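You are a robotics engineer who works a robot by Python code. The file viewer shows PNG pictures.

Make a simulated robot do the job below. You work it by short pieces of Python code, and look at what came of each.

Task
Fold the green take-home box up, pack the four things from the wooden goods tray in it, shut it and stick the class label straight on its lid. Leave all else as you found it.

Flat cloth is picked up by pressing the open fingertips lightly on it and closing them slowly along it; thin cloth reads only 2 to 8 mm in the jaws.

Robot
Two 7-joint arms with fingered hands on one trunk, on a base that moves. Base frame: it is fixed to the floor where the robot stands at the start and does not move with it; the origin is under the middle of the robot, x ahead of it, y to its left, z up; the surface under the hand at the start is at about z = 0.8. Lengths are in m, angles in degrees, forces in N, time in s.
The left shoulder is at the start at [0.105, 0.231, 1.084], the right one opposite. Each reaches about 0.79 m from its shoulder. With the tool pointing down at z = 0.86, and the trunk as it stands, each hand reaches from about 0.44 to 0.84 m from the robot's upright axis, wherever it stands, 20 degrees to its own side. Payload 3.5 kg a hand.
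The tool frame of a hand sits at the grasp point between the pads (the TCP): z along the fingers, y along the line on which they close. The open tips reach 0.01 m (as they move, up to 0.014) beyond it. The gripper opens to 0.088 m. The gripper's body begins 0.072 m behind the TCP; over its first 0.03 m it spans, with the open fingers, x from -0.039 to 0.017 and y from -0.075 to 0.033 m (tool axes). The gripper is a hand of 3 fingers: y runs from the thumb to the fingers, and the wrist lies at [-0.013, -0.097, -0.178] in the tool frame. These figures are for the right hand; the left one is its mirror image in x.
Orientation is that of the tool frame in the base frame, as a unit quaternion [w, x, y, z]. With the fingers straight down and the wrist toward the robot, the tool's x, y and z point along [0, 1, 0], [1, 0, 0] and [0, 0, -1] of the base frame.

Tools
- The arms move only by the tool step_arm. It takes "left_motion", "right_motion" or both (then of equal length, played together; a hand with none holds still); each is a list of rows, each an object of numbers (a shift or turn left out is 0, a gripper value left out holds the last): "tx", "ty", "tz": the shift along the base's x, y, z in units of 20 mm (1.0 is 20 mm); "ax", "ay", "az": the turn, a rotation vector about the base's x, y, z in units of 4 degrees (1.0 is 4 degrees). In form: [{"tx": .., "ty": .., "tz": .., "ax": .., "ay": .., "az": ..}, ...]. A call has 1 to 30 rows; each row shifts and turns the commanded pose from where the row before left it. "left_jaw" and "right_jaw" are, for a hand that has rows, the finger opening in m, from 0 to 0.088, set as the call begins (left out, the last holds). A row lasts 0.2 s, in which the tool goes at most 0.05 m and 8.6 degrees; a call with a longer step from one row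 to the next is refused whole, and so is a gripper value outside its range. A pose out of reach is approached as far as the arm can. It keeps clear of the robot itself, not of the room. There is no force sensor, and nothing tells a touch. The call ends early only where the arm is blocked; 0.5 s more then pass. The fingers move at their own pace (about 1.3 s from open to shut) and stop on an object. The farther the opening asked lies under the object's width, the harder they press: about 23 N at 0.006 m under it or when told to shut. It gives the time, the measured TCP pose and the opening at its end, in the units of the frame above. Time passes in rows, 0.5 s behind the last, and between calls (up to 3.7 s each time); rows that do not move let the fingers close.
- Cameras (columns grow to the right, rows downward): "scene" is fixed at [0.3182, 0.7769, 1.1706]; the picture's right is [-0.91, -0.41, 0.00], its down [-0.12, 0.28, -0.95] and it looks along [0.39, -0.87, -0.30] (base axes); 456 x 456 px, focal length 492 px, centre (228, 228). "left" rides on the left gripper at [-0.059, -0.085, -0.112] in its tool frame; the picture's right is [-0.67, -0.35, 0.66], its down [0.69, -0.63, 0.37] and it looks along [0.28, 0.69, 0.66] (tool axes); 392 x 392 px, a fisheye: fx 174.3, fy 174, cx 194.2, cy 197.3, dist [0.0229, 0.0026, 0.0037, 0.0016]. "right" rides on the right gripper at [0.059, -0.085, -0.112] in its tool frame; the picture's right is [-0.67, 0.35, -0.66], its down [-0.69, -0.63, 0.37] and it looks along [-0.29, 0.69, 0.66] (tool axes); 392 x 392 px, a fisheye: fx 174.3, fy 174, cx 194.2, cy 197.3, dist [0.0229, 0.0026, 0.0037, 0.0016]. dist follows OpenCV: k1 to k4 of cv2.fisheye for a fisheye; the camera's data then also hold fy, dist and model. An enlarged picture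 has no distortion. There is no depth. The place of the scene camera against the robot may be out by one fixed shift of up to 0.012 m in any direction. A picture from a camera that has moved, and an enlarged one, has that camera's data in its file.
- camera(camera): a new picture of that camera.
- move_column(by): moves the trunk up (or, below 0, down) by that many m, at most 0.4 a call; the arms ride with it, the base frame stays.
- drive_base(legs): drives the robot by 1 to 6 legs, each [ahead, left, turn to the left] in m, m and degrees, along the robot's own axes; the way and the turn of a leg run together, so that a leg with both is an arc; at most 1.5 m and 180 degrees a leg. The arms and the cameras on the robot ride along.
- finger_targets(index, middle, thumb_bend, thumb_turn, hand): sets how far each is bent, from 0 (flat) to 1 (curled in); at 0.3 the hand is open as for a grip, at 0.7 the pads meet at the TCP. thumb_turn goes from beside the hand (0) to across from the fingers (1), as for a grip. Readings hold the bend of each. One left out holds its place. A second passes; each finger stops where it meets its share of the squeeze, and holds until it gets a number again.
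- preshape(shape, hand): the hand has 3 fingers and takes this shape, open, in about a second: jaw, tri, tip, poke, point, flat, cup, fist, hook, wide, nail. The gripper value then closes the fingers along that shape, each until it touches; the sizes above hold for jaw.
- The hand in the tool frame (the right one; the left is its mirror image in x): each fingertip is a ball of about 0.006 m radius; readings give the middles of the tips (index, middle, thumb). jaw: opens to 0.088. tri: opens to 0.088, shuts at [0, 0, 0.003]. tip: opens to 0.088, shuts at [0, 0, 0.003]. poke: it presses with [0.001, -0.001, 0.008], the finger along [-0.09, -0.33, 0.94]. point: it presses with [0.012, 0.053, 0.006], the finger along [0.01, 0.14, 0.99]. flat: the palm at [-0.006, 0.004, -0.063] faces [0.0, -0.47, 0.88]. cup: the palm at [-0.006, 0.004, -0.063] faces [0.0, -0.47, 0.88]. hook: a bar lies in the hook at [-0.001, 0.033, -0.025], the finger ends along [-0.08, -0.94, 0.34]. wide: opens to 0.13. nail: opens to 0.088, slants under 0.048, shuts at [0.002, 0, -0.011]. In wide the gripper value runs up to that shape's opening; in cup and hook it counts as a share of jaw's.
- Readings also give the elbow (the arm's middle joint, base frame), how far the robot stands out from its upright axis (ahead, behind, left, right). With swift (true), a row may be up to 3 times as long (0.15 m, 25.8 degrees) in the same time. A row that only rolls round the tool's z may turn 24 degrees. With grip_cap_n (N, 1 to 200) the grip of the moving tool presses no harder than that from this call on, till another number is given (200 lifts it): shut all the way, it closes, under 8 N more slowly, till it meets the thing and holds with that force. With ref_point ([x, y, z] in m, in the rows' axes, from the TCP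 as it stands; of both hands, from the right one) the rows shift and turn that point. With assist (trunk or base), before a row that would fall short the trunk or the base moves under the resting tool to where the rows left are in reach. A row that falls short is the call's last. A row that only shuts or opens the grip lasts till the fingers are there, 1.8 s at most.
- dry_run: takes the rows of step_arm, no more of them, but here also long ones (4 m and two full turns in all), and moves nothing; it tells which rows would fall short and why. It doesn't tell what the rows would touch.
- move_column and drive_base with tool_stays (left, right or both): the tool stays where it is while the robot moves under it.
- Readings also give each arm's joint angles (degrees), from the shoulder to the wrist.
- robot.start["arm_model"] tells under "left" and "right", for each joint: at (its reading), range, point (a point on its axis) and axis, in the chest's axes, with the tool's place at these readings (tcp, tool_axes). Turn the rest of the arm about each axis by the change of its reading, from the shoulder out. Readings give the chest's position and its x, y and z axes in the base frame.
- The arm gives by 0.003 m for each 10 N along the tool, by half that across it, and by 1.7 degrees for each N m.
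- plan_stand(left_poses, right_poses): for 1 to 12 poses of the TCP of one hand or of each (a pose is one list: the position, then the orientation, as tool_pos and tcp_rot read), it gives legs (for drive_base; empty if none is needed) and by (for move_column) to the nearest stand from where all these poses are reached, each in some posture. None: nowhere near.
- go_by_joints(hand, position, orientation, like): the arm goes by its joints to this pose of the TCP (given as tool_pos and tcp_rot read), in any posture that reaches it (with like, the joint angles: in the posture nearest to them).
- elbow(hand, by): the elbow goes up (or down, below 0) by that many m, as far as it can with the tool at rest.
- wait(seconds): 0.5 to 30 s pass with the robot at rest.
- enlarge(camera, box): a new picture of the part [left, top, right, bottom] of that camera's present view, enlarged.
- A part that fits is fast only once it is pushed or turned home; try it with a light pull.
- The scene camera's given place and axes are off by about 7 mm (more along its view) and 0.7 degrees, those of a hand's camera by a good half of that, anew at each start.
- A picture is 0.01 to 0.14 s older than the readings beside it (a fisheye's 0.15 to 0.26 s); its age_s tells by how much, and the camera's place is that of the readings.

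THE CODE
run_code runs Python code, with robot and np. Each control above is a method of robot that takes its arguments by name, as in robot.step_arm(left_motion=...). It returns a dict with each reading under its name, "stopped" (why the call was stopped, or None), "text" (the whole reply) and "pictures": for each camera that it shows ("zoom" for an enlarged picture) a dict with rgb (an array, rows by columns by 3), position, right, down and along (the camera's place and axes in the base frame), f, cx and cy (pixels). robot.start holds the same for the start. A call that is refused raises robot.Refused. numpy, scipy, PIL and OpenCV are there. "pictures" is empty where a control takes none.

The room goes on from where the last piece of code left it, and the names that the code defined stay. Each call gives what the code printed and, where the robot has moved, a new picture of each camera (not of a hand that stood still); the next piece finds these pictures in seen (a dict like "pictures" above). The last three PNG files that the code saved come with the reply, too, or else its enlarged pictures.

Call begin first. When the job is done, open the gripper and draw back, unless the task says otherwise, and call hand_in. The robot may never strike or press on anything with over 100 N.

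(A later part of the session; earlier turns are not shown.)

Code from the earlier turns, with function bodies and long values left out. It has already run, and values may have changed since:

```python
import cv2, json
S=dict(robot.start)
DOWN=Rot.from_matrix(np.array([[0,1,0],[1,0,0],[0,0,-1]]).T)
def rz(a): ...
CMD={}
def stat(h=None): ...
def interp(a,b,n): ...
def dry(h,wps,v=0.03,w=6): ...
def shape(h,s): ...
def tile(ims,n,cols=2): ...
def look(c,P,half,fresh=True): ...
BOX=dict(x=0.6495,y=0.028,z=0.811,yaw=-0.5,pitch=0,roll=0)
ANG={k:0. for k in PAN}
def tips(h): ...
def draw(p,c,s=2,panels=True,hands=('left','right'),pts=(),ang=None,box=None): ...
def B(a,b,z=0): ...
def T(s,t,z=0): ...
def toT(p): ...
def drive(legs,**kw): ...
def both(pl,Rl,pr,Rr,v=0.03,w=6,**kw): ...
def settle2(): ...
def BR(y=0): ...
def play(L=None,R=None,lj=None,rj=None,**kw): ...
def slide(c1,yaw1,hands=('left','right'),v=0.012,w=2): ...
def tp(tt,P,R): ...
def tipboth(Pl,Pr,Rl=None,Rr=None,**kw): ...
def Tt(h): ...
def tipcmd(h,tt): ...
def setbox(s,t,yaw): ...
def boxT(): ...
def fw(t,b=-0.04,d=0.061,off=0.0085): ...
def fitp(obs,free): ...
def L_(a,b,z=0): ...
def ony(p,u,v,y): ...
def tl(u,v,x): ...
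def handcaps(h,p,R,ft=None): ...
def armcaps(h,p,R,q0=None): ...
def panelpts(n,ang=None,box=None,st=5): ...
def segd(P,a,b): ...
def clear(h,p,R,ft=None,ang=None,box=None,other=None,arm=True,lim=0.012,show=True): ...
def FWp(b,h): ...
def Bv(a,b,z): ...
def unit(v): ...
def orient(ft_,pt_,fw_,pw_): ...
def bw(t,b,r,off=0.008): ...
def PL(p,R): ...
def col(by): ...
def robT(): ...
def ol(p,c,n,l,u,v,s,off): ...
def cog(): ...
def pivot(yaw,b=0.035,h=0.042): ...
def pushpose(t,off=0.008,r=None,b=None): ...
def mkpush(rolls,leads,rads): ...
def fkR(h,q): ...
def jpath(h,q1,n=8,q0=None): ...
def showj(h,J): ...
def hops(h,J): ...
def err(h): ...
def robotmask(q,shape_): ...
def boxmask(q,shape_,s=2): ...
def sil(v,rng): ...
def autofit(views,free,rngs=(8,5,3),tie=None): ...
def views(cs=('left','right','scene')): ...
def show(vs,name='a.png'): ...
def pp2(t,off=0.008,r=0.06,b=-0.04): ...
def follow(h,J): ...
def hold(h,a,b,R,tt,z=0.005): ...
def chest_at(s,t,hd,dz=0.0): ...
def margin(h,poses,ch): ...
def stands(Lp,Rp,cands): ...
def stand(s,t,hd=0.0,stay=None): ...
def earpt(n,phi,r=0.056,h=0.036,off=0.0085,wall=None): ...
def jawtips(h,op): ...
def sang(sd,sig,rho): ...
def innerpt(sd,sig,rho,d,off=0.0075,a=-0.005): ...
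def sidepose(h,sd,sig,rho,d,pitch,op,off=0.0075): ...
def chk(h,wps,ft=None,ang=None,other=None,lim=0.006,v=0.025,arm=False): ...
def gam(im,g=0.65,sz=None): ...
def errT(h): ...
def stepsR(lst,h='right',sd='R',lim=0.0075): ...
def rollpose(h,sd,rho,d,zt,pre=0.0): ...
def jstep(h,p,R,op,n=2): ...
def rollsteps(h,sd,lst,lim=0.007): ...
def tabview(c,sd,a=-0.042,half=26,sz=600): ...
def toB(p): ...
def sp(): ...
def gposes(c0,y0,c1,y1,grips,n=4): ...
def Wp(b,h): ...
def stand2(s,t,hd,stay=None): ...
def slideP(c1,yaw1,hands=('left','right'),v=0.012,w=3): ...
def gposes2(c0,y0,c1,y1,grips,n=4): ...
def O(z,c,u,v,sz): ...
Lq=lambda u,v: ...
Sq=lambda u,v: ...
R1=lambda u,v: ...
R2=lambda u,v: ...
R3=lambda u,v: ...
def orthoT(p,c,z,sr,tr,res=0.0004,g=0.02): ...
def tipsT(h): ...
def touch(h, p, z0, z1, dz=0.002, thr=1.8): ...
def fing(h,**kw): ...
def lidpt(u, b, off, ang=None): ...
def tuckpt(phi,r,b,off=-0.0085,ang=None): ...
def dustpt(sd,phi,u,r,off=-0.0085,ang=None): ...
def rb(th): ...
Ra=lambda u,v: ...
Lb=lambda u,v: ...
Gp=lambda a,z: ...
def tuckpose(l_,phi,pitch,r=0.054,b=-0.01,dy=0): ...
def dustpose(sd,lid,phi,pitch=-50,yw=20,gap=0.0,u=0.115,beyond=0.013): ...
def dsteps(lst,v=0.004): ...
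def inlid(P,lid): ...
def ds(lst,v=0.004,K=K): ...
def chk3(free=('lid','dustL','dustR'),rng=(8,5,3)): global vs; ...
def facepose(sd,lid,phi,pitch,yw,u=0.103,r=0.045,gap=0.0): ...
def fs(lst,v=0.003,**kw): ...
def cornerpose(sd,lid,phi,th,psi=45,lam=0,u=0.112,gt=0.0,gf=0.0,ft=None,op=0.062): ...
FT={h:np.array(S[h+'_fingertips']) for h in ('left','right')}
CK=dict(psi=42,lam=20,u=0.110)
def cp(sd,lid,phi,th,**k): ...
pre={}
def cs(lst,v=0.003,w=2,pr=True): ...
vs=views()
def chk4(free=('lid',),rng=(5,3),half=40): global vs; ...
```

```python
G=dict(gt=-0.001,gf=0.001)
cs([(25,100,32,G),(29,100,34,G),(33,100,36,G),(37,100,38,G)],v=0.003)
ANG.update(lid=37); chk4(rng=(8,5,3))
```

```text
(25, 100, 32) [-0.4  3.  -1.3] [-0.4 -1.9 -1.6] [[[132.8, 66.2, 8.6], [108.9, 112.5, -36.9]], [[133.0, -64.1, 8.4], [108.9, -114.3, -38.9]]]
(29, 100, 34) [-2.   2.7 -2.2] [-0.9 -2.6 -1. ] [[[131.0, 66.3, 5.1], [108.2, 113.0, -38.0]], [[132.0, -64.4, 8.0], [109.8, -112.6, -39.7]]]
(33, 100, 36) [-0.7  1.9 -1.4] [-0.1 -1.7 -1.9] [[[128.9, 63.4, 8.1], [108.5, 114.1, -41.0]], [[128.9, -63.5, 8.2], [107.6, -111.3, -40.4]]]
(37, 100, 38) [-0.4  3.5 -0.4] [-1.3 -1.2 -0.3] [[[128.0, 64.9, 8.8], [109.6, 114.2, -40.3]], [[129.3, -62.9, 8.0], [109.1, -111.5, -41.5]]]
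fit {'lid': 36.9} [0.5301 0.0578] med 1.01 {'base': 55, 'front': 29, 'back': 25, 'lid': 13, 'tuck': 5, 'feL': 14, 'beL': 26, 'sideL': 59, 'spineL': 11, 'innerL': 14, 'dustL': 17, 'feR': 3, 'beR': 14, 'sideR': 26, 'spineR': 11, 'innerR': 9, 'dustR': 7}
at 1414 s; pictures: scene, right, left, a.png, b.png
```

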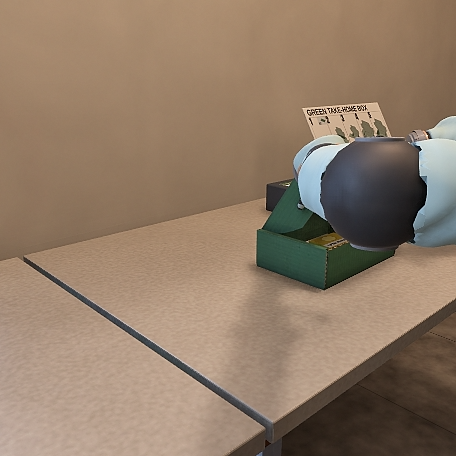

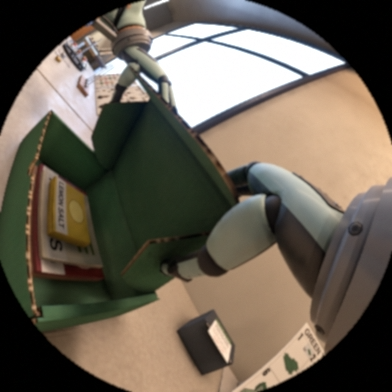

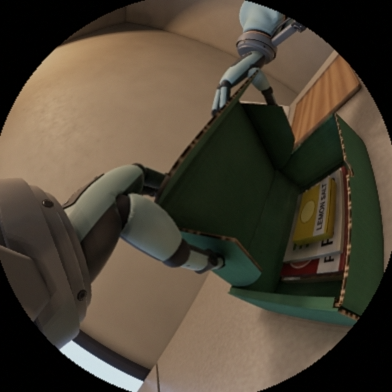

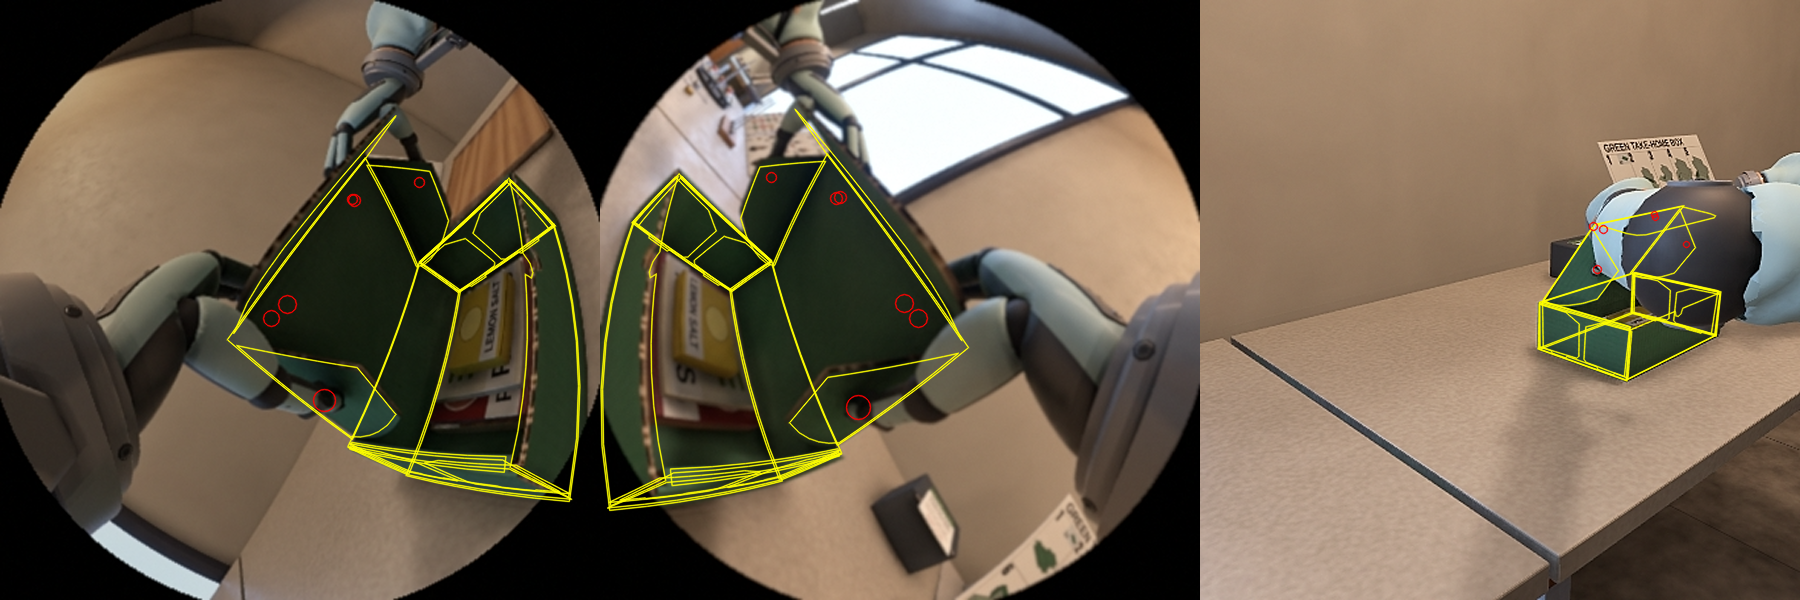

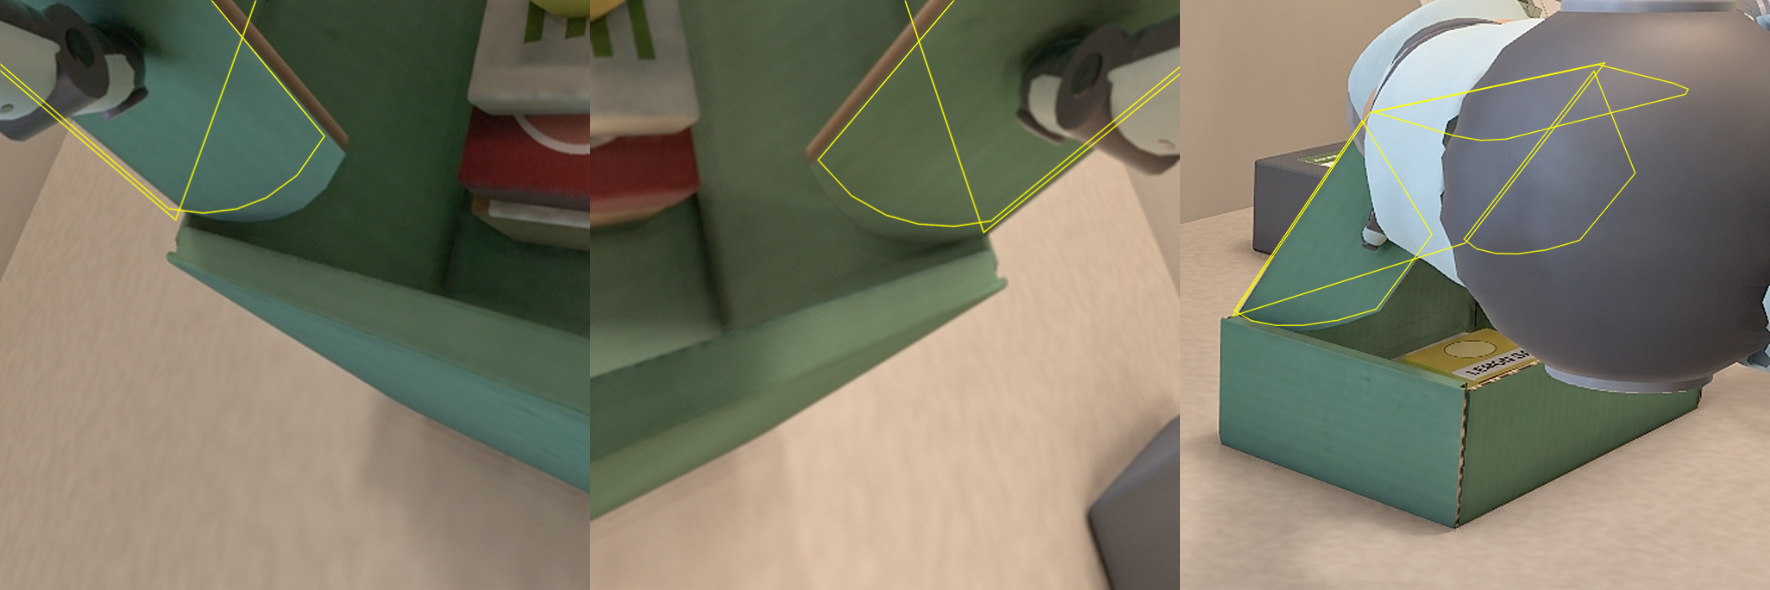

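```python
cs([(42,98,41,G),(47,96,44,G),(52,95,47,G),(57,94,50,G),(62,94,53,G)],v=0.004)
ANG.update(lid=62,dustL=94,dustR=94); chk4(rng=(8,5,3),half=60); stat()
```

```text
(42, 98, 41) [-1.   3.8 -0.9] [-1.3 -1.  -2.4] [[[127.8, 67.2, 7.6], [109.4, 115.6, -42.2]], [[125.9, -64.1, 6.5], [109.5, -112.1, -42.5]]]
(47, 96, 44) [-0.9  1.8 -1.2] [-1.2 -2.6 -0.3] [[[125.7, 66.6, 7.5], [109.0, 114.8, -42.8]], [[124.8, -67.8, 7.5], [109.4, -115.7, -42.0]]]
(52, 95, 47) [ 0.2  1.7 -0.3] [-0.8 -2.2 -1.2] [[[122.8, 67.8, 9.0], [108.7, 115.2, -41.8]], [[123.3, -68.1, 6.3], [109.5, -116.5, -43.7]]]
(57, 94, 50) [-2.3  0.7 -1.2] [-1.3 -0.7 -0.6] [[[122.7, 67.6, 6.6], [110.5, 116.2, -44.0]], [[121.4, -67.0, 7.0], [109.2, -115.6, -44.6]]]
(62, 94, 53) [-0.5  2.  -0.5] [-0.4 -1.7  0.3] [[[120.4, 68.2, 9.1], [109.2, 116.6, -44.2]], [[119.2, -67.8, 8.0], [110.4, -115.3, -43.5]]]
fit {'lid': 62.6} [0.5301 0.0578] med 0.96 {'base': 54, 'front': 67, 'back': 33, 'lid': 22, 'tuck': 8, 'feL': 2, 'beL': 25, 'sideL': 48, 'spineL': 2, 'innerL': 4, 'dustL': 13, 'feR': 10, 'beR': 12, 'sideR': 19, 'spineR': 2}
left pos [ 0.5181 -0.0545  0.9171] err mm [ 0.4  2.  -0.5] rot err [-0.3  0.5 -0.1] open 0.0587 jaw q [55.0, 54.6, -45.1, 104.9, 1.0, -14.8, 50.6]
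right pos [ 0.4473 -0.2303  0.9174] err mm [-1.  -1.4  0.3] rot err [-0.2 -0.  -0.2] open 0.0579 jaw q [87.3, 66.7, -91.5, 106.7, -44.3, -35.7, 129.0]
at 1420 s; pictures: scene, right, left, a.png, b.png
```

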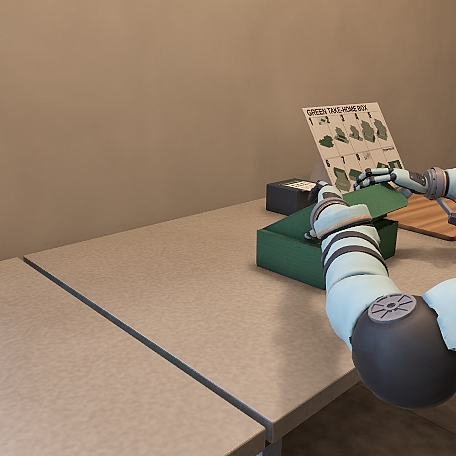

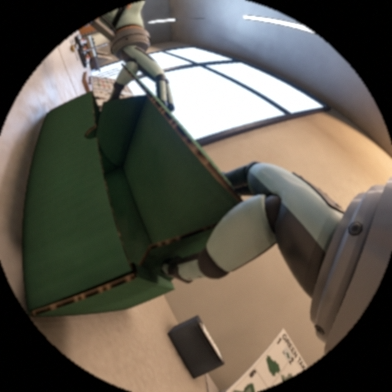

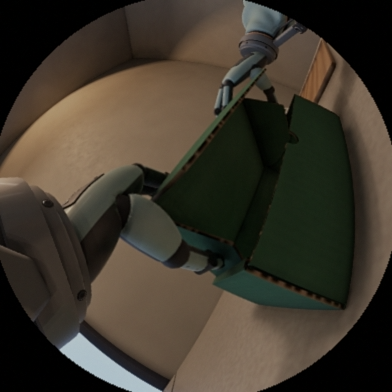

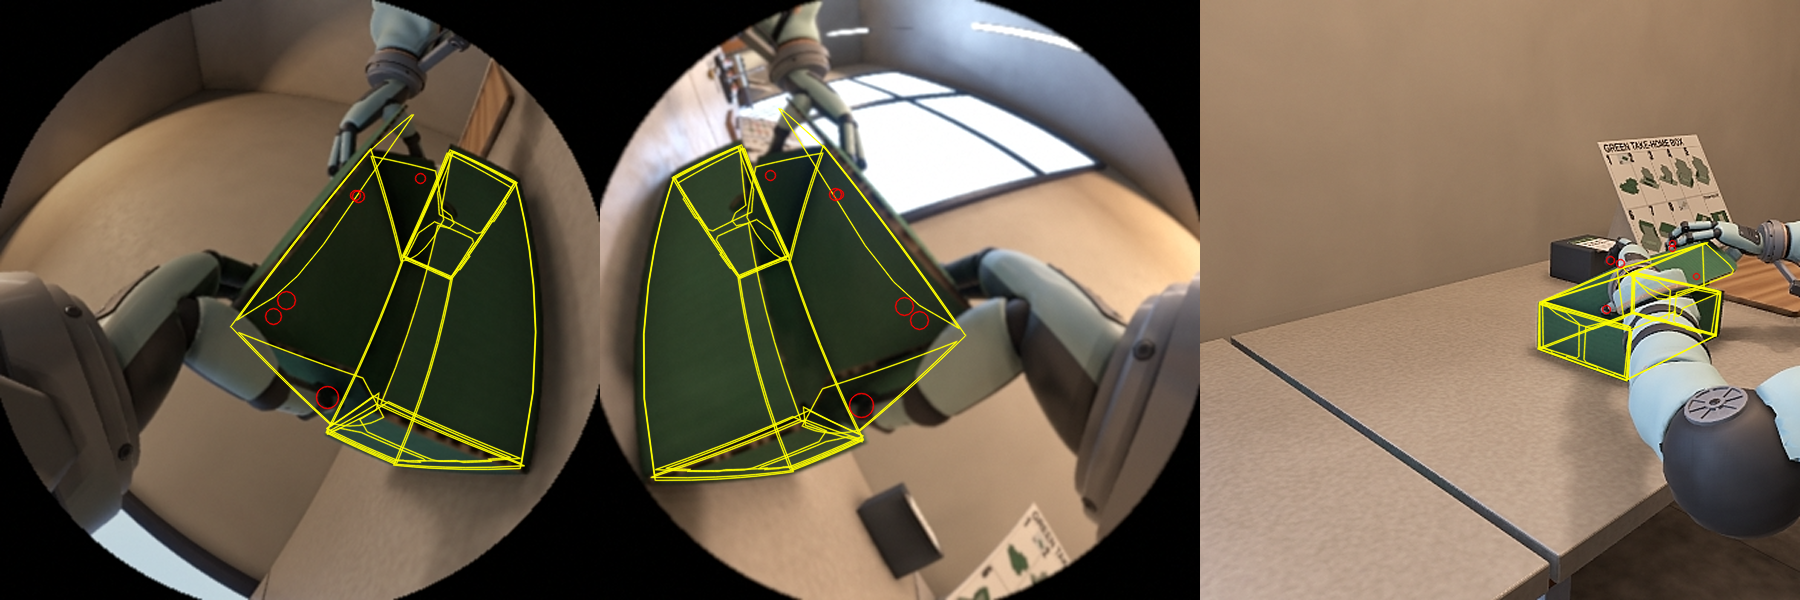

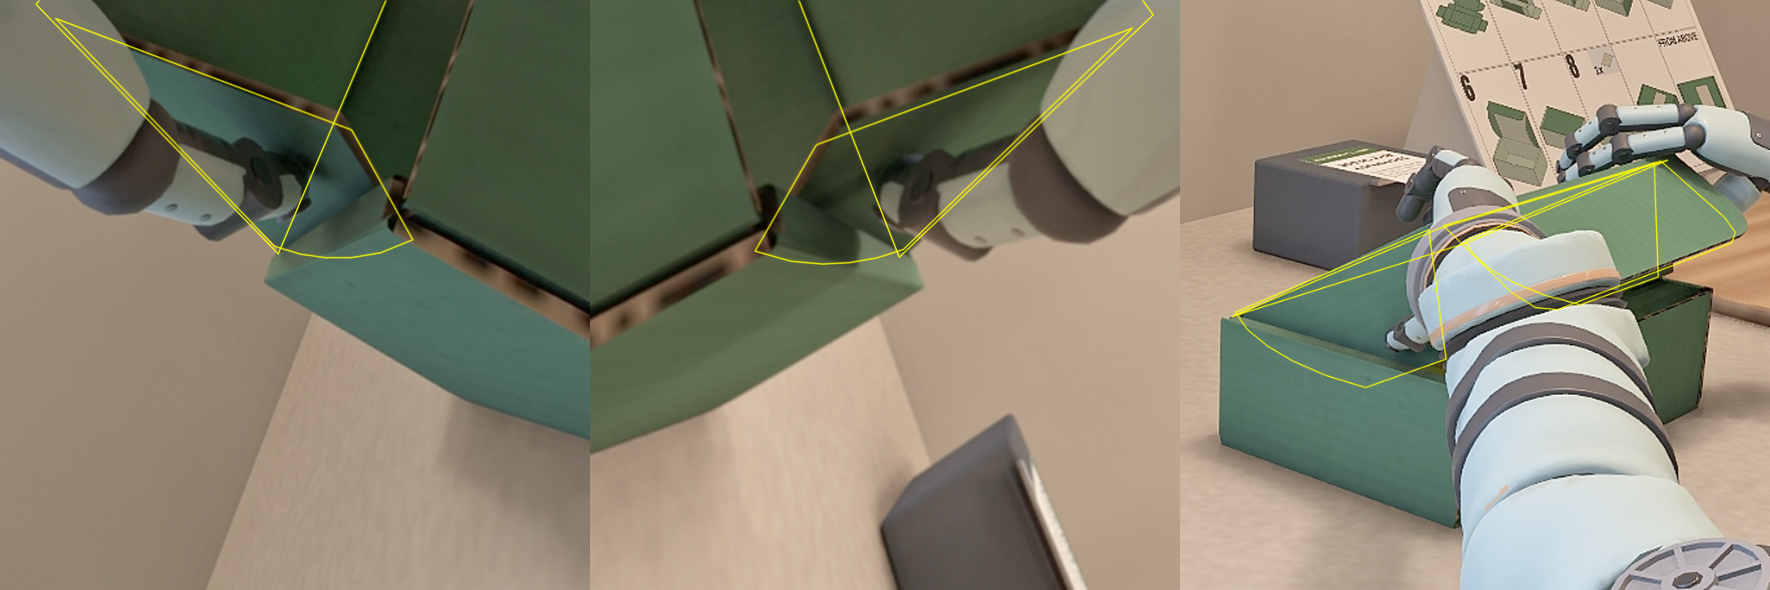

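```python
cs([(61,90,53,dict(gt=0.012,gf=0.001))],v=0.003)
cs([(58,90,51,dict(gt=0.012,gf=0.001)),(54,90,49,dict(gt=0.012,gf=0.001)),(50,90,47,dict(gt=0.012,gf=0.001))],v=0.003)
ANG.update(lid=56,dustL=90,dustR=90); chk4(rng=(10,8,5,3),half=60)
```

```text
(61, 90, 53) [-0.3  1.8  0.5] [ 1.   0.4 -1.8] [[[121.9, 84.7, 9.1], [109.1, 132.4, -41.8]], [[117.8, -81.9, 7.2], [106.6, -130.5, -43.6]]]
(58, 90, 51) [-0.   2.6 -0.2] [ 1.  -0.1 -1.7] [[[122.3, 85.5, 8.7], [108.4, 133.2, -41.9]], [[118.7, -82.4, 7.4], [106.8, -131.1, -43.1]]]
(54, 90, 49) [-0.6  2.5 -0.1] [ 1.2  0.3 -1.6] [[[124.6, 85.4, 8.4], [109.1, 133.2, -41.5]], [[120.7, -83.1, 7.1], [106.5, -130.6, -42.2]]]
(50, 90, 47) [-0.5  2.9  0.2] [-0.8 -1.1 -1.5] [[[126.4, 85.7, 8.9], [109.4, 133.5, -40.7]], [[123.9, -84.3, 6.2], [108.4, -131.9, -42.6]]]
fit {'lid': 50.7} [0.5301 0.0578] med 0.94 {'base': 64, 'front': 48, 'back': 24, 'lid': 23, 'tuck': 14, 'feL': 6, 'beL': 25, 'sideL': 50, 'spineL': 5, 'innerL': 9, 'dustL': 14, 'feR': 1, 'beR': 13, 'sideR': 25, 'spineR': 4, 'innerR': 5, 'dustR': 3}
at 1425 s; pictures: scene, right, left, a.png, b.png
```

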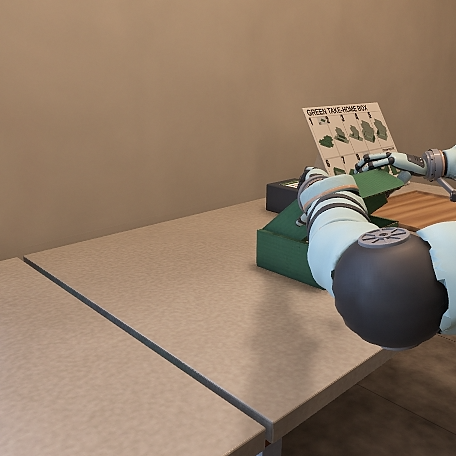

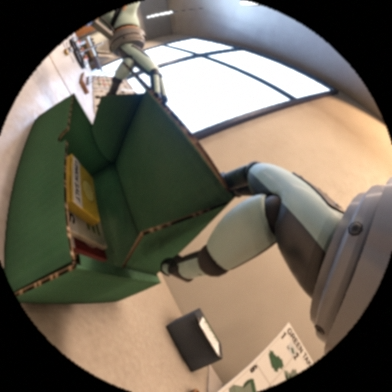

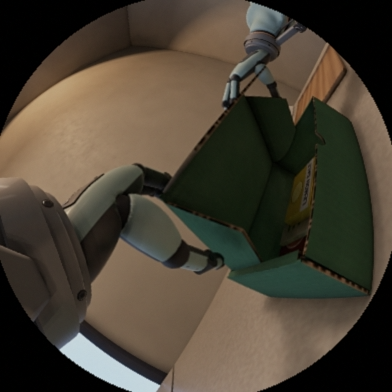

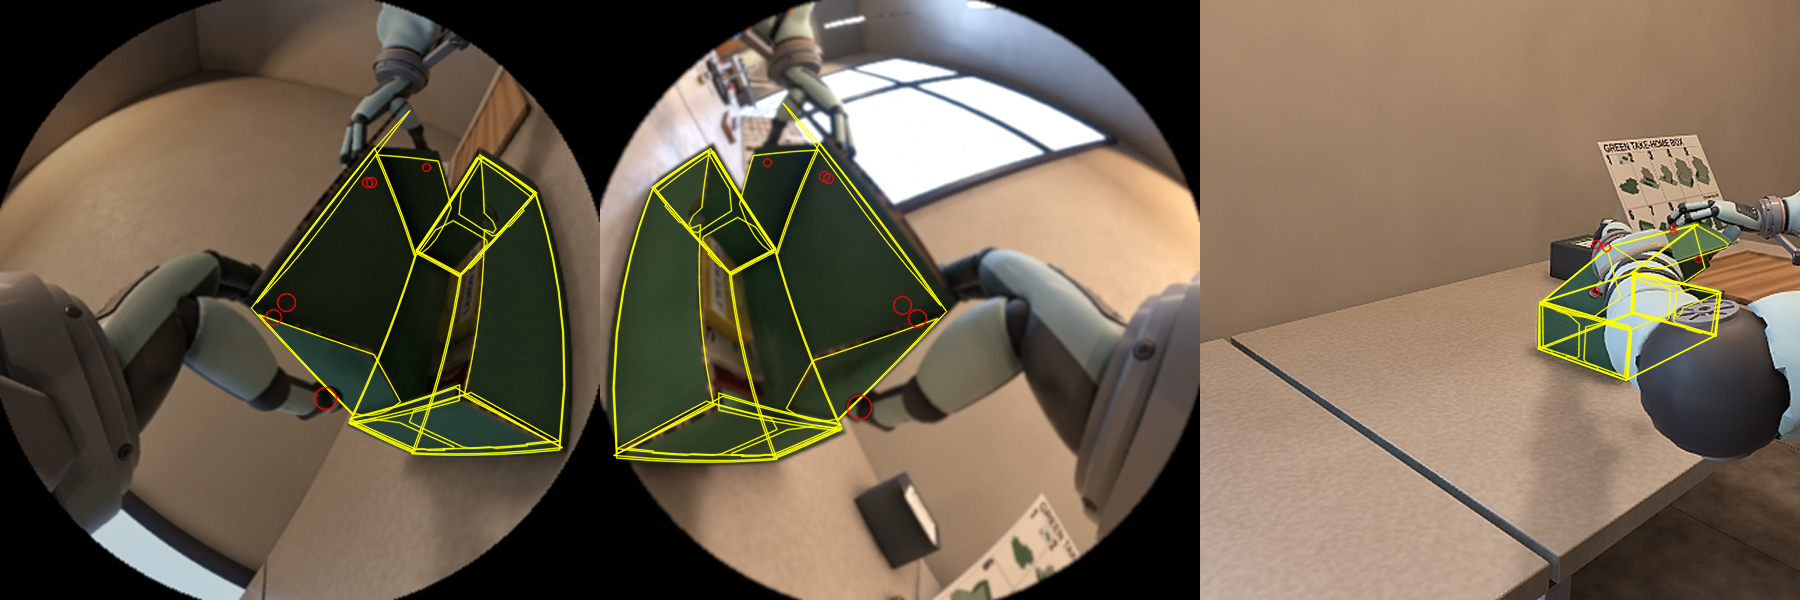

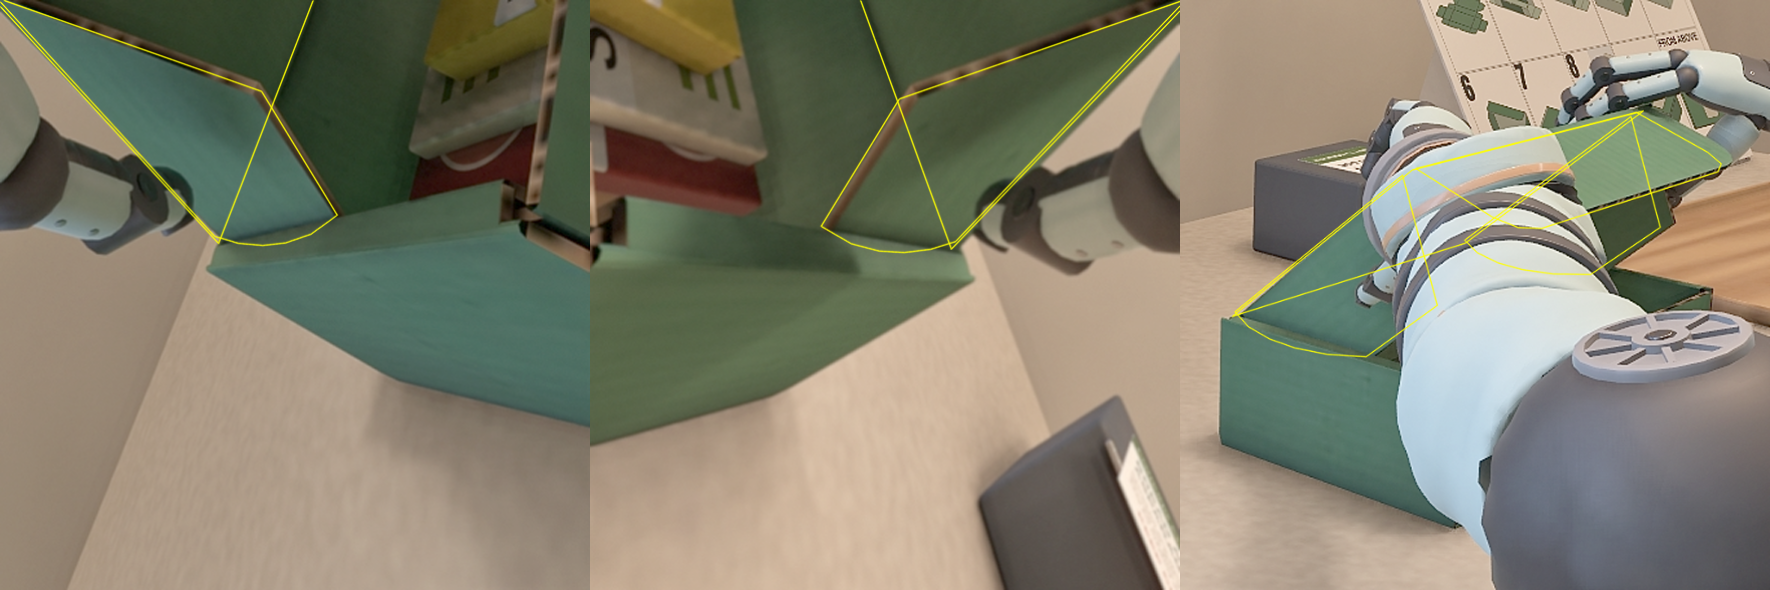

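```python
G2=dict(gt=0.012,gf=0.001)
cs([(45,90,44,G2),(39,90,40,G2)],v=0.003)
ANG.update(lid=43); chk4(rng=(10,8,5,3),half=60)
```

```text
(45, 90, 44) [-0.4  1.4 -0.3] [ 0.6  0.5 -1.5] [[[127.8, 84.2, 8.6], [109.2, 132.2, -40.2]], [[124.7, -82.8, 7.2], [107.4, -130.6, -40.8]]]
(39, 90, 40) [-0.4  3.4  0.6] [ 0.6 -1.3  0.1] [[[130.5, 86.2, 9.3], [109.9, 134.0, -38.8]], [[128.0, -84.7, 8.6], [108.7, -132.2, -38.8]]]
fit {'lid': 48.6} [0.5301 0.0578] med 1.06 {'base': 57, 'front': 28, 'back': 28, 'lid': 20, 'tuck': 31, 'feL': 15, 'beL': 26, 'sideL': 50, 'spineL': 8, 'innerL': 7, 'dustL': 8, 'feR': 2, 'beR': 14, 'sideR': 8, 'spineR': 7, 'innerR': 5, 'dustR': 4}
at 1427 s; pictures: scene, right, left, a.png, b.png
```

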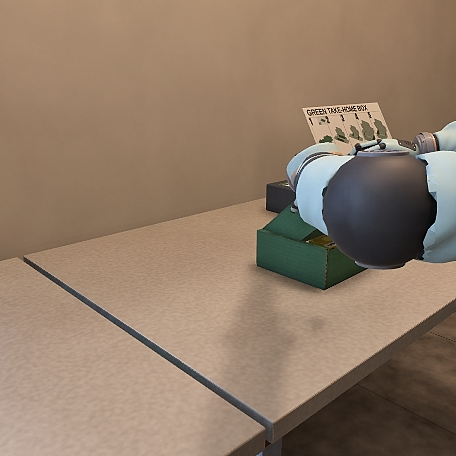

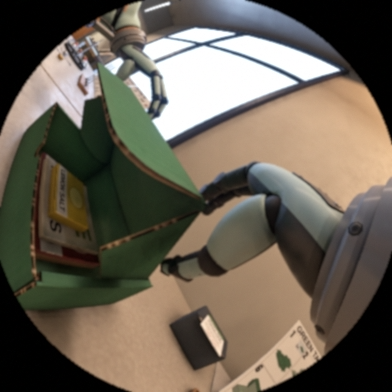

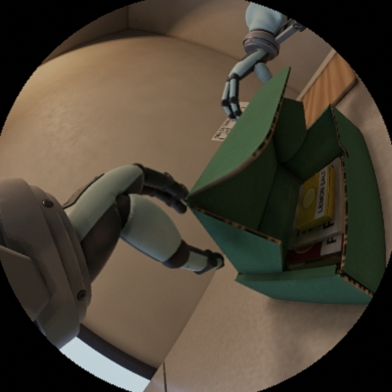

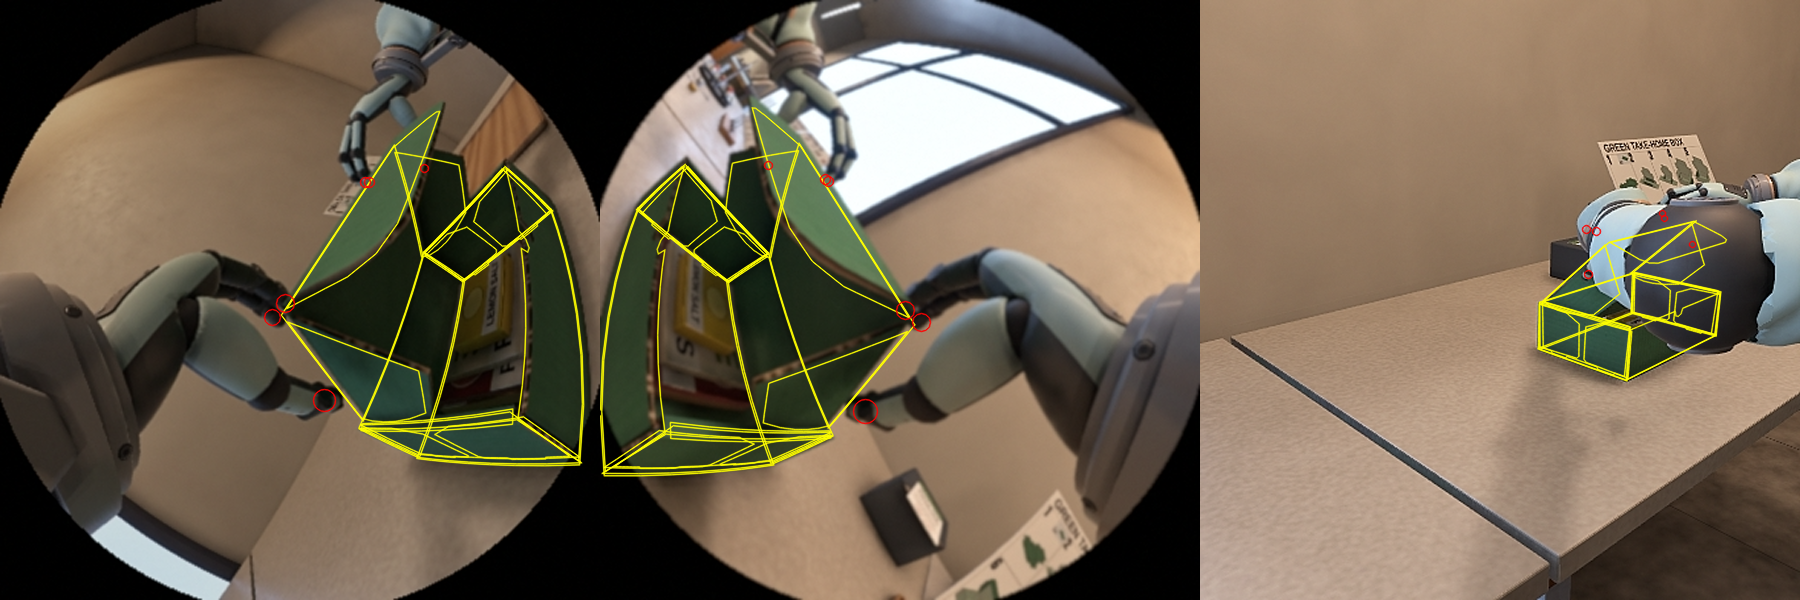

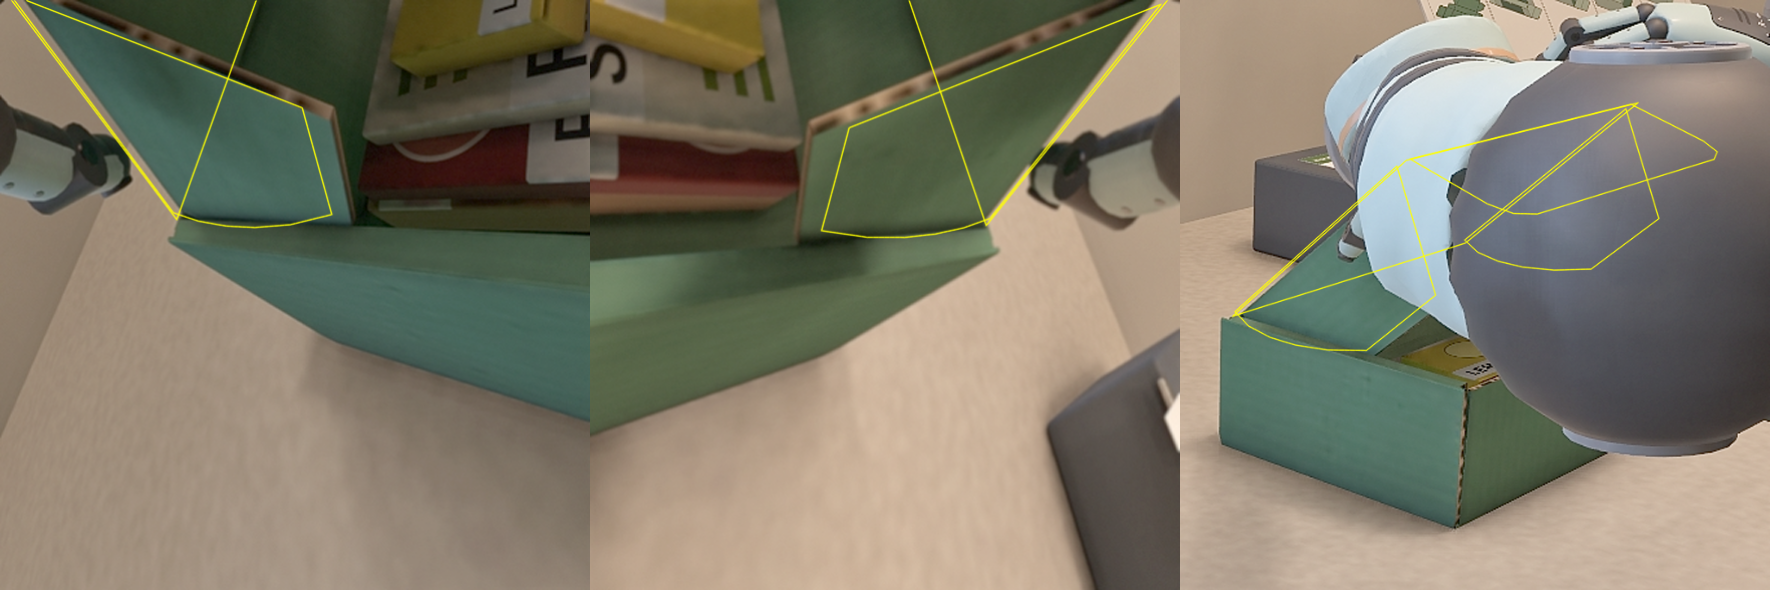

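```python
both(CMD['left'][0]+Bv(0.005,0.05,0.04),None,CMD['right'][0]+Bv(0.005,-0.05,0.04),None,v=0.012)
vs=views(); autofit(vs,['lid','tuck'],(5,3)); autofit(vs,['x','y','yaw','lid','tuck'],(3,)); show(vs); stat()
RB=BR(-87); pB=B(0.090,0.02,0.060); ftL=jawtips('left',0.085)
print([np.round(toB(pB+RB.apply(t))*1000,1) for t in ftL])
def tpose(lid,phi,r=0.042,b=0.0,gt=0.0,gf=0.001,thmin=15,ft=None,th=None):
    ft=np.array(ft if ft is not None else FT['right']); A=dict(ANG,lid=lid)
    c=tuckpt(phi,r,b,-(0.0075+gt),A); o=lidpt(0,0,0,A); n=(lidpt(0,0,-0.1,A)-o)/0.1
    for t in ([th] if th is not None else np.arange(thmin,70,0.1)):
        R=rb(t)*rz(BOX['yaw'])*DOWN; p=c-R.apply(ft[2])
        if min((p+R.apply(f)-o)@n for f in ft[:2])>=0.0075+gf: break
    return p,R,t
for lid,phi in [(49,61),(53,75),(57,90),(62,102),(66,105),(70,105),(73,104)]:
    A=dict(ANG,lid=lid,tuck=phi); p,R,t=tpose(lid,phi); print(lid,phi,round(t,1),[inlid(p+R.apply(f),lid).tolist() for f in FT['right'][:2]],'tip',np.round(toB(tuckpt(phi,0.066,0,-0.0015,A))*1000,1))
    C=clear('left',pB,RB,ft=ftL,ang=A,lim=0.015,show=lid in(49,73)); clear('right',p,R,ang=A,other=C,lim=0.02)
```

```text
fit {'lid': 50.8, 'tuck': 56.6} [0.5301 0.0578] med 1.03 {'base': 66, 'front': 31, 'back': 27, 'lid': 54, 'tuck': 48, 'feL': 8, 'beL': 25, 'sideL': 48, 'spineL': 3, 'innerL': 10, 'dustL': 11, 'feR': 7, 'beR': 12, 'sideR': 28, 'spineR': 4, 'innerR': 5}
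fit {'x': 0.5094, 'y': -0.1539, 'yaw': -21.6, 'lid': 50.8, 'tuck': 56.9} [0.529  0.0574] med 0.95 {'base': 66, 'front': 31, 'back': 27, 'lid': 51, 'tuck': 49, 'feL': 8, 'beL': 25, 'sideL': 48, 'spineL': 3, 'innerL': 10, 'dustL': 13, 'feR': 7, 'beR': 12, 'sideR': 28, 'spineR': 4, 'innerR': 5}
left pos [ 0.5706 -0.0051  1.0011] err mm [ 1.1  1.  -0.3] rot err [-0.2  0.4 -0.3] open 0.0572 jaw q [93.4, 75.6, -80.7, 99.0, 30.7, -1.4, 53.8]
right pos [ 0.4499 -0.3011  0.9998] err mm [-0.9  0.  -1.4] rot err [ 0.1 -0.2 -0. ] open 0.0595 jaw q [95.8, 77.5, -85.0, 100.5, -41.4, -3.2, 127.8]
[array([ 87.5, -28.7,  57. ]), array([101.5, -28. ,  57. ]), array([87.5, 68.4, 58. ])]
49 61 15.0 [[140.3, 4.8, 28.2], [141.6, -8.8, 28.2]] tip [-94.2   0.  158.6]
left ik 5.82 [105, 14, -118, 11, -29, 72, 78] [(-2, 'idx2', 'back'), (-2, 'idx2', 'lid'), (-2, 'th2', 'back'), (-2, 'th2', 'lid'), (9, 'idx1', 'lid'), (11, 'idx1', 'back'), (12, 'th1', 'lid'), (13, 'mid2', 'back'), (13, 'mid2', 'lid')]
right ik 0.00 [132, 39, -109, 95, 82, -70, 118] [(-2, 'th2', 'tuck'), (17, 'idx2', 'lid'), (18, 'mid2', 'lid'), (19, 'idx2', 'tuck')]
53 75 15.0 [[127.1, 4.8, 20.2], [128.4, -8.8, 20.3]] tip [-91.9  -0.  132.1]
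right ik 0.00 [125, 40, -102, 96, 78, -76, 119] [(-1, 'th2', 'tuck'), (9, 'idx2', 'lid'), (10, 'mid2', 'lid')]
57 90 15.0 [[112.4, 4.8, 14.0], [113.7, -8.8, 14.2]] tip [-82.8  -0.  108.2]
right ik 0.00 [122, 39, -103, 96, 75, -75, 121] [(-2, 'th2', 'tuck'), (3, 'idx2', 'lid'), (4, 'mid2', 'lid')]
62 102 15.0 [[98.8, 4.8, 9.4], [100.1, -8.8, 9.6]] tip [-72.5  -0.   88.2]
right ik 0.00 [120, 38, -103, 95, 73, -75, 122] [(-2, 'th2', 'tuck'), (-1, 'idx2', 'lid'), (0, 'mid2', 'lid'), (18, 'th1', 'lid'), (18, 'th1', 'tuck'), (19, 'th2', 'lid')]
66 105 17.7 [[95.4, 4.8, 8.3], [96.7, -8.8, 8.6]] tip [-69.8  -0.   76.7]
right ik 0.00 [118, 38, -103, 97, 68, -77, 126] [(-2, 'idx2', 'lid'), (-2, 'th2', 'tuck'), (-1, 'mid2', 'lid'), (15, 'th1', 'lid'), (15, 'th1', 'tuck'), (17, 'th2', 'lid')]
70 105 21.7 [[95.3, 4.8, 8.1], [96.6, -8.8, 8.4]] tip [-69.6  -0.   66.2]
right ik 0.00 [114, 38, -100, 99, 62, -83, 131] [(-2, 'idx2', 'lid'), (-2, 'th2', 'tuck'), (-1, 'mid2', 'lid'), (13, 'th2', 'front'), (15, 'th1', 'lid'), (15, 'th1', 'tuck'), (17, 'th2', 'lid')]
73 104 24.8 [[96.1, 4.8, 8.0], [97.4, -8.8, 8.3]] tip [-70.1   0.   58.4]
left ik 5.82 [105, 14, -118, 11, -29, 72, 78] [(-2, 'idx2', 'back'), (-2, 'idx2', 'lid'), (-2, 'th2', 'back'), (-2, 'th2', 'lid'), (11, 'idx1', 'back'), (11, 'idx1', 'lid'), (13, 'mid2', 'back'), (13, 'mid2', 'lid')]
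right ik 0.00 [109, 38, -97, 101, 57, -88, 133] [(-2, 'idx2', 'lid'), (-2, 'th2', 'tuck'), (-1, 'mid2', 'lid'), (6, 'th2', 'front'), (16, 'th1', 'lid'), (16, 'th1', 'tuck'), (18, 'th2', 'lid')]
at 1429 s; pictures: scene, right, left, a.png
```

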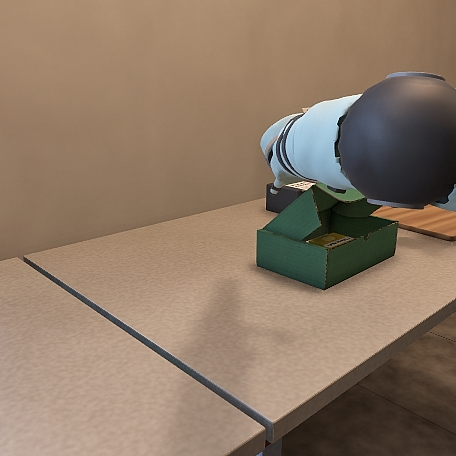

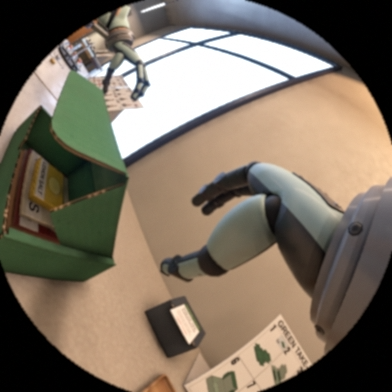

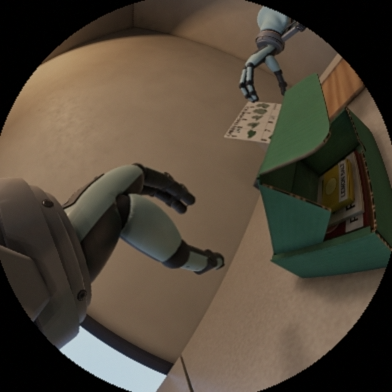

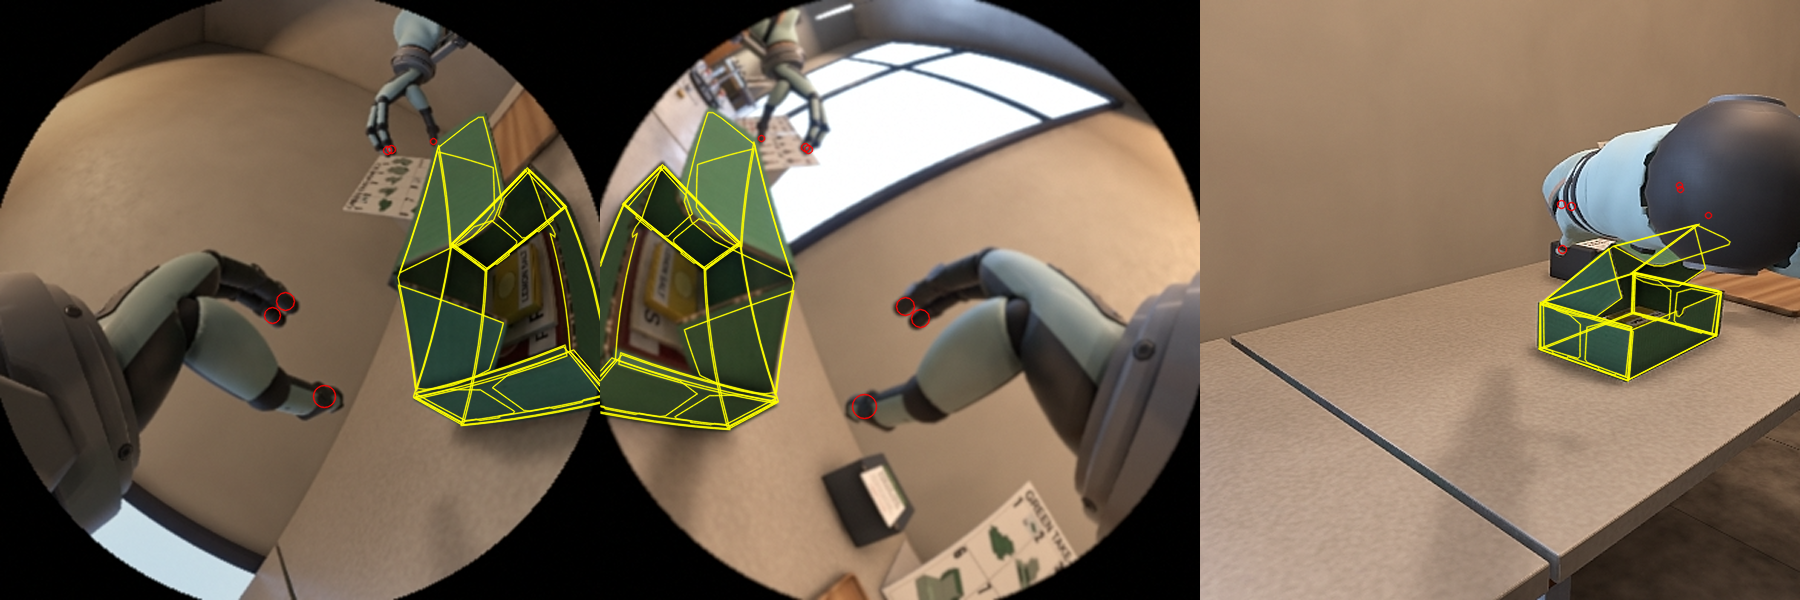

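```python
print(robT())
```

```text
(array([-0.14 ,  0.047]), 1.5)
at 1429 s; pictures: none, as the robot has not moved
```

```python
Rp=[tpose(l,f)[:2] for l,f in [(51,58),(57,90),(66,105),(73,104)]]+[(B(-0.07,0,0.082),BR(0))]
for lean in (0,10):
    RB=rb(lean)*BR(-87)
    stands([(pB+Bv(0,0,0.12),RB),(pB,RB)],Rp,[(-0.14,0.047,1.5),(-0.09,0.047,1.5),(-0.06,0.047,1.5),(-0.09,0.0,1.5),(-0.06,0.0,1.5),(-0.06,0.047,-10)])
```

```text
(-0.14, 0.047, 1.5) L (-60, (0, 4)) R (47, (0, 6))
(-0.09, 0.047, 1.5) L (-26, (0, 4)) R (37, (0, 6))
(-0.06, 0.047, 1.5) L (-5, (0, 4)) R (35, (0, 6))
(-0.09, 0.0, 1.5) L (-21, (0, 4)) R (35, (0, 6))
(-0.06, 0.0, 1.5) L (-16, (0, 4)) R (33, (0, 6))
(-0.06, 0.047, -10) L (44, (0, 5)) R (39, (0, 6))
(-0.14, 0.047, 1.5) L (-39, (0, 4)) R (47, (0, 6))
(-0.09, 0.047, 1.5) L (-5, (0, 4)) R (37, (0, 6))
(-0.06, 0.047, 1.5) L (31, (0, 4)) R (35, (0, 6))
(-0.09, 0.0, 1.5) L (-13, (0, 4)) R (35, (0, 6))
(-0.06, 0.0, 1.5) L (37, (0, 4)) R (33, (0, 6))
(-0.06, 0.047, -10) L (52, (0, 5)) R (39, (0, 6))
at 1429 s; pictures: none, as the robot has not moved
```

```python
both(CMD['left'][0]+Bv(0,0.01,0.03),None,CMD['right'][0]+Bv(0,-0.01,0.03),None,v=0.015)
stand2(-0.07,0.047,-10,'both'); stat()
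RB=rb(6)*BR(-87); pB=B(0.094,0.02,0.060)
way=[(B(0.10,0.16,0.22),rb(10)*BR(-70)),(B(0.11,0.02,0.17),RB),(B(0.105,0.02,0.10),RB),(pB+Bv(0.006,0,0),RB)]
cur=CMD['left']
for w_ in way:
    for q in interp(cur,w_,2): clear('left',q[0],q[1],ft=ftL,lim=0.02)
    cur=w_
_=dry('left',way)
vs=views(); show(vs)
```

```text
None [-0.0427, 0.0705, -32.9]
robot T (array([-0.067,  0.048]), -9.9)
left pos [0.576  0.002  1.0309] err mm [0. 0. 0.] rot err [0. 0. 0.] open 0.0572 jaw q [45.5, 106.5, -34.0, 122.8, 9.7, -6.1, 82.8]
right pos [ 0.4482 -0.3123  1.0289] err mm [0. 0. 0.] rot err [0. 0. 0.] open 0.0595 jaw q [110.1, 68.9, -95.5, 105.8, -32.9, -7.3, 127.0]
left ik 0.00 [85, 93, -64, 102, -75, 37, 140] []
left ik 0.00 [108, 75, -87, 72, -71, 67, 114] []
left ik 0.00 [117, 62, -105, 64, -53, 63, 103] []
left ik 0.00 [112, 48, -98, 48, -56, 73, 95] []
left ik 0.00 [109, 48, -99, 51, -55, 67, 96] []
left ik 0.00 [108, 47, -104, 53, -47, 61, 94] []
left ik 0.00 [93, 47, -74, 54, 138, -70, -40] [(11, 'idx2', 'back'), (11, 'idx2', 'lid'), (11, 'th2', 'back'), (11, 'th2', 'lid')]
left ik 0.00 [103, 47, -102, 55, -49, 57, 95] [(6, 'th2', 'back'), (6, 'th2', 'lid'), (7, 'idx2', 'back'), (7, 'idx2', 'lid'), (12, 'cam', 'lid'), (14, 'cam', 'dustL'), (14, 'idx1', 'back'), (14, 'idx1', 'lid'), (16, 'th1', 'lid')]
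every row is in reach
left fingertips at the last pose, as now bent (base frame): [[0.593, -0.203, 0.855], [0.607, -0.208, 0.857], [0.62, -0.139, 0.855]]
at 1434 s; pictures: scene, right, left, a.png
```

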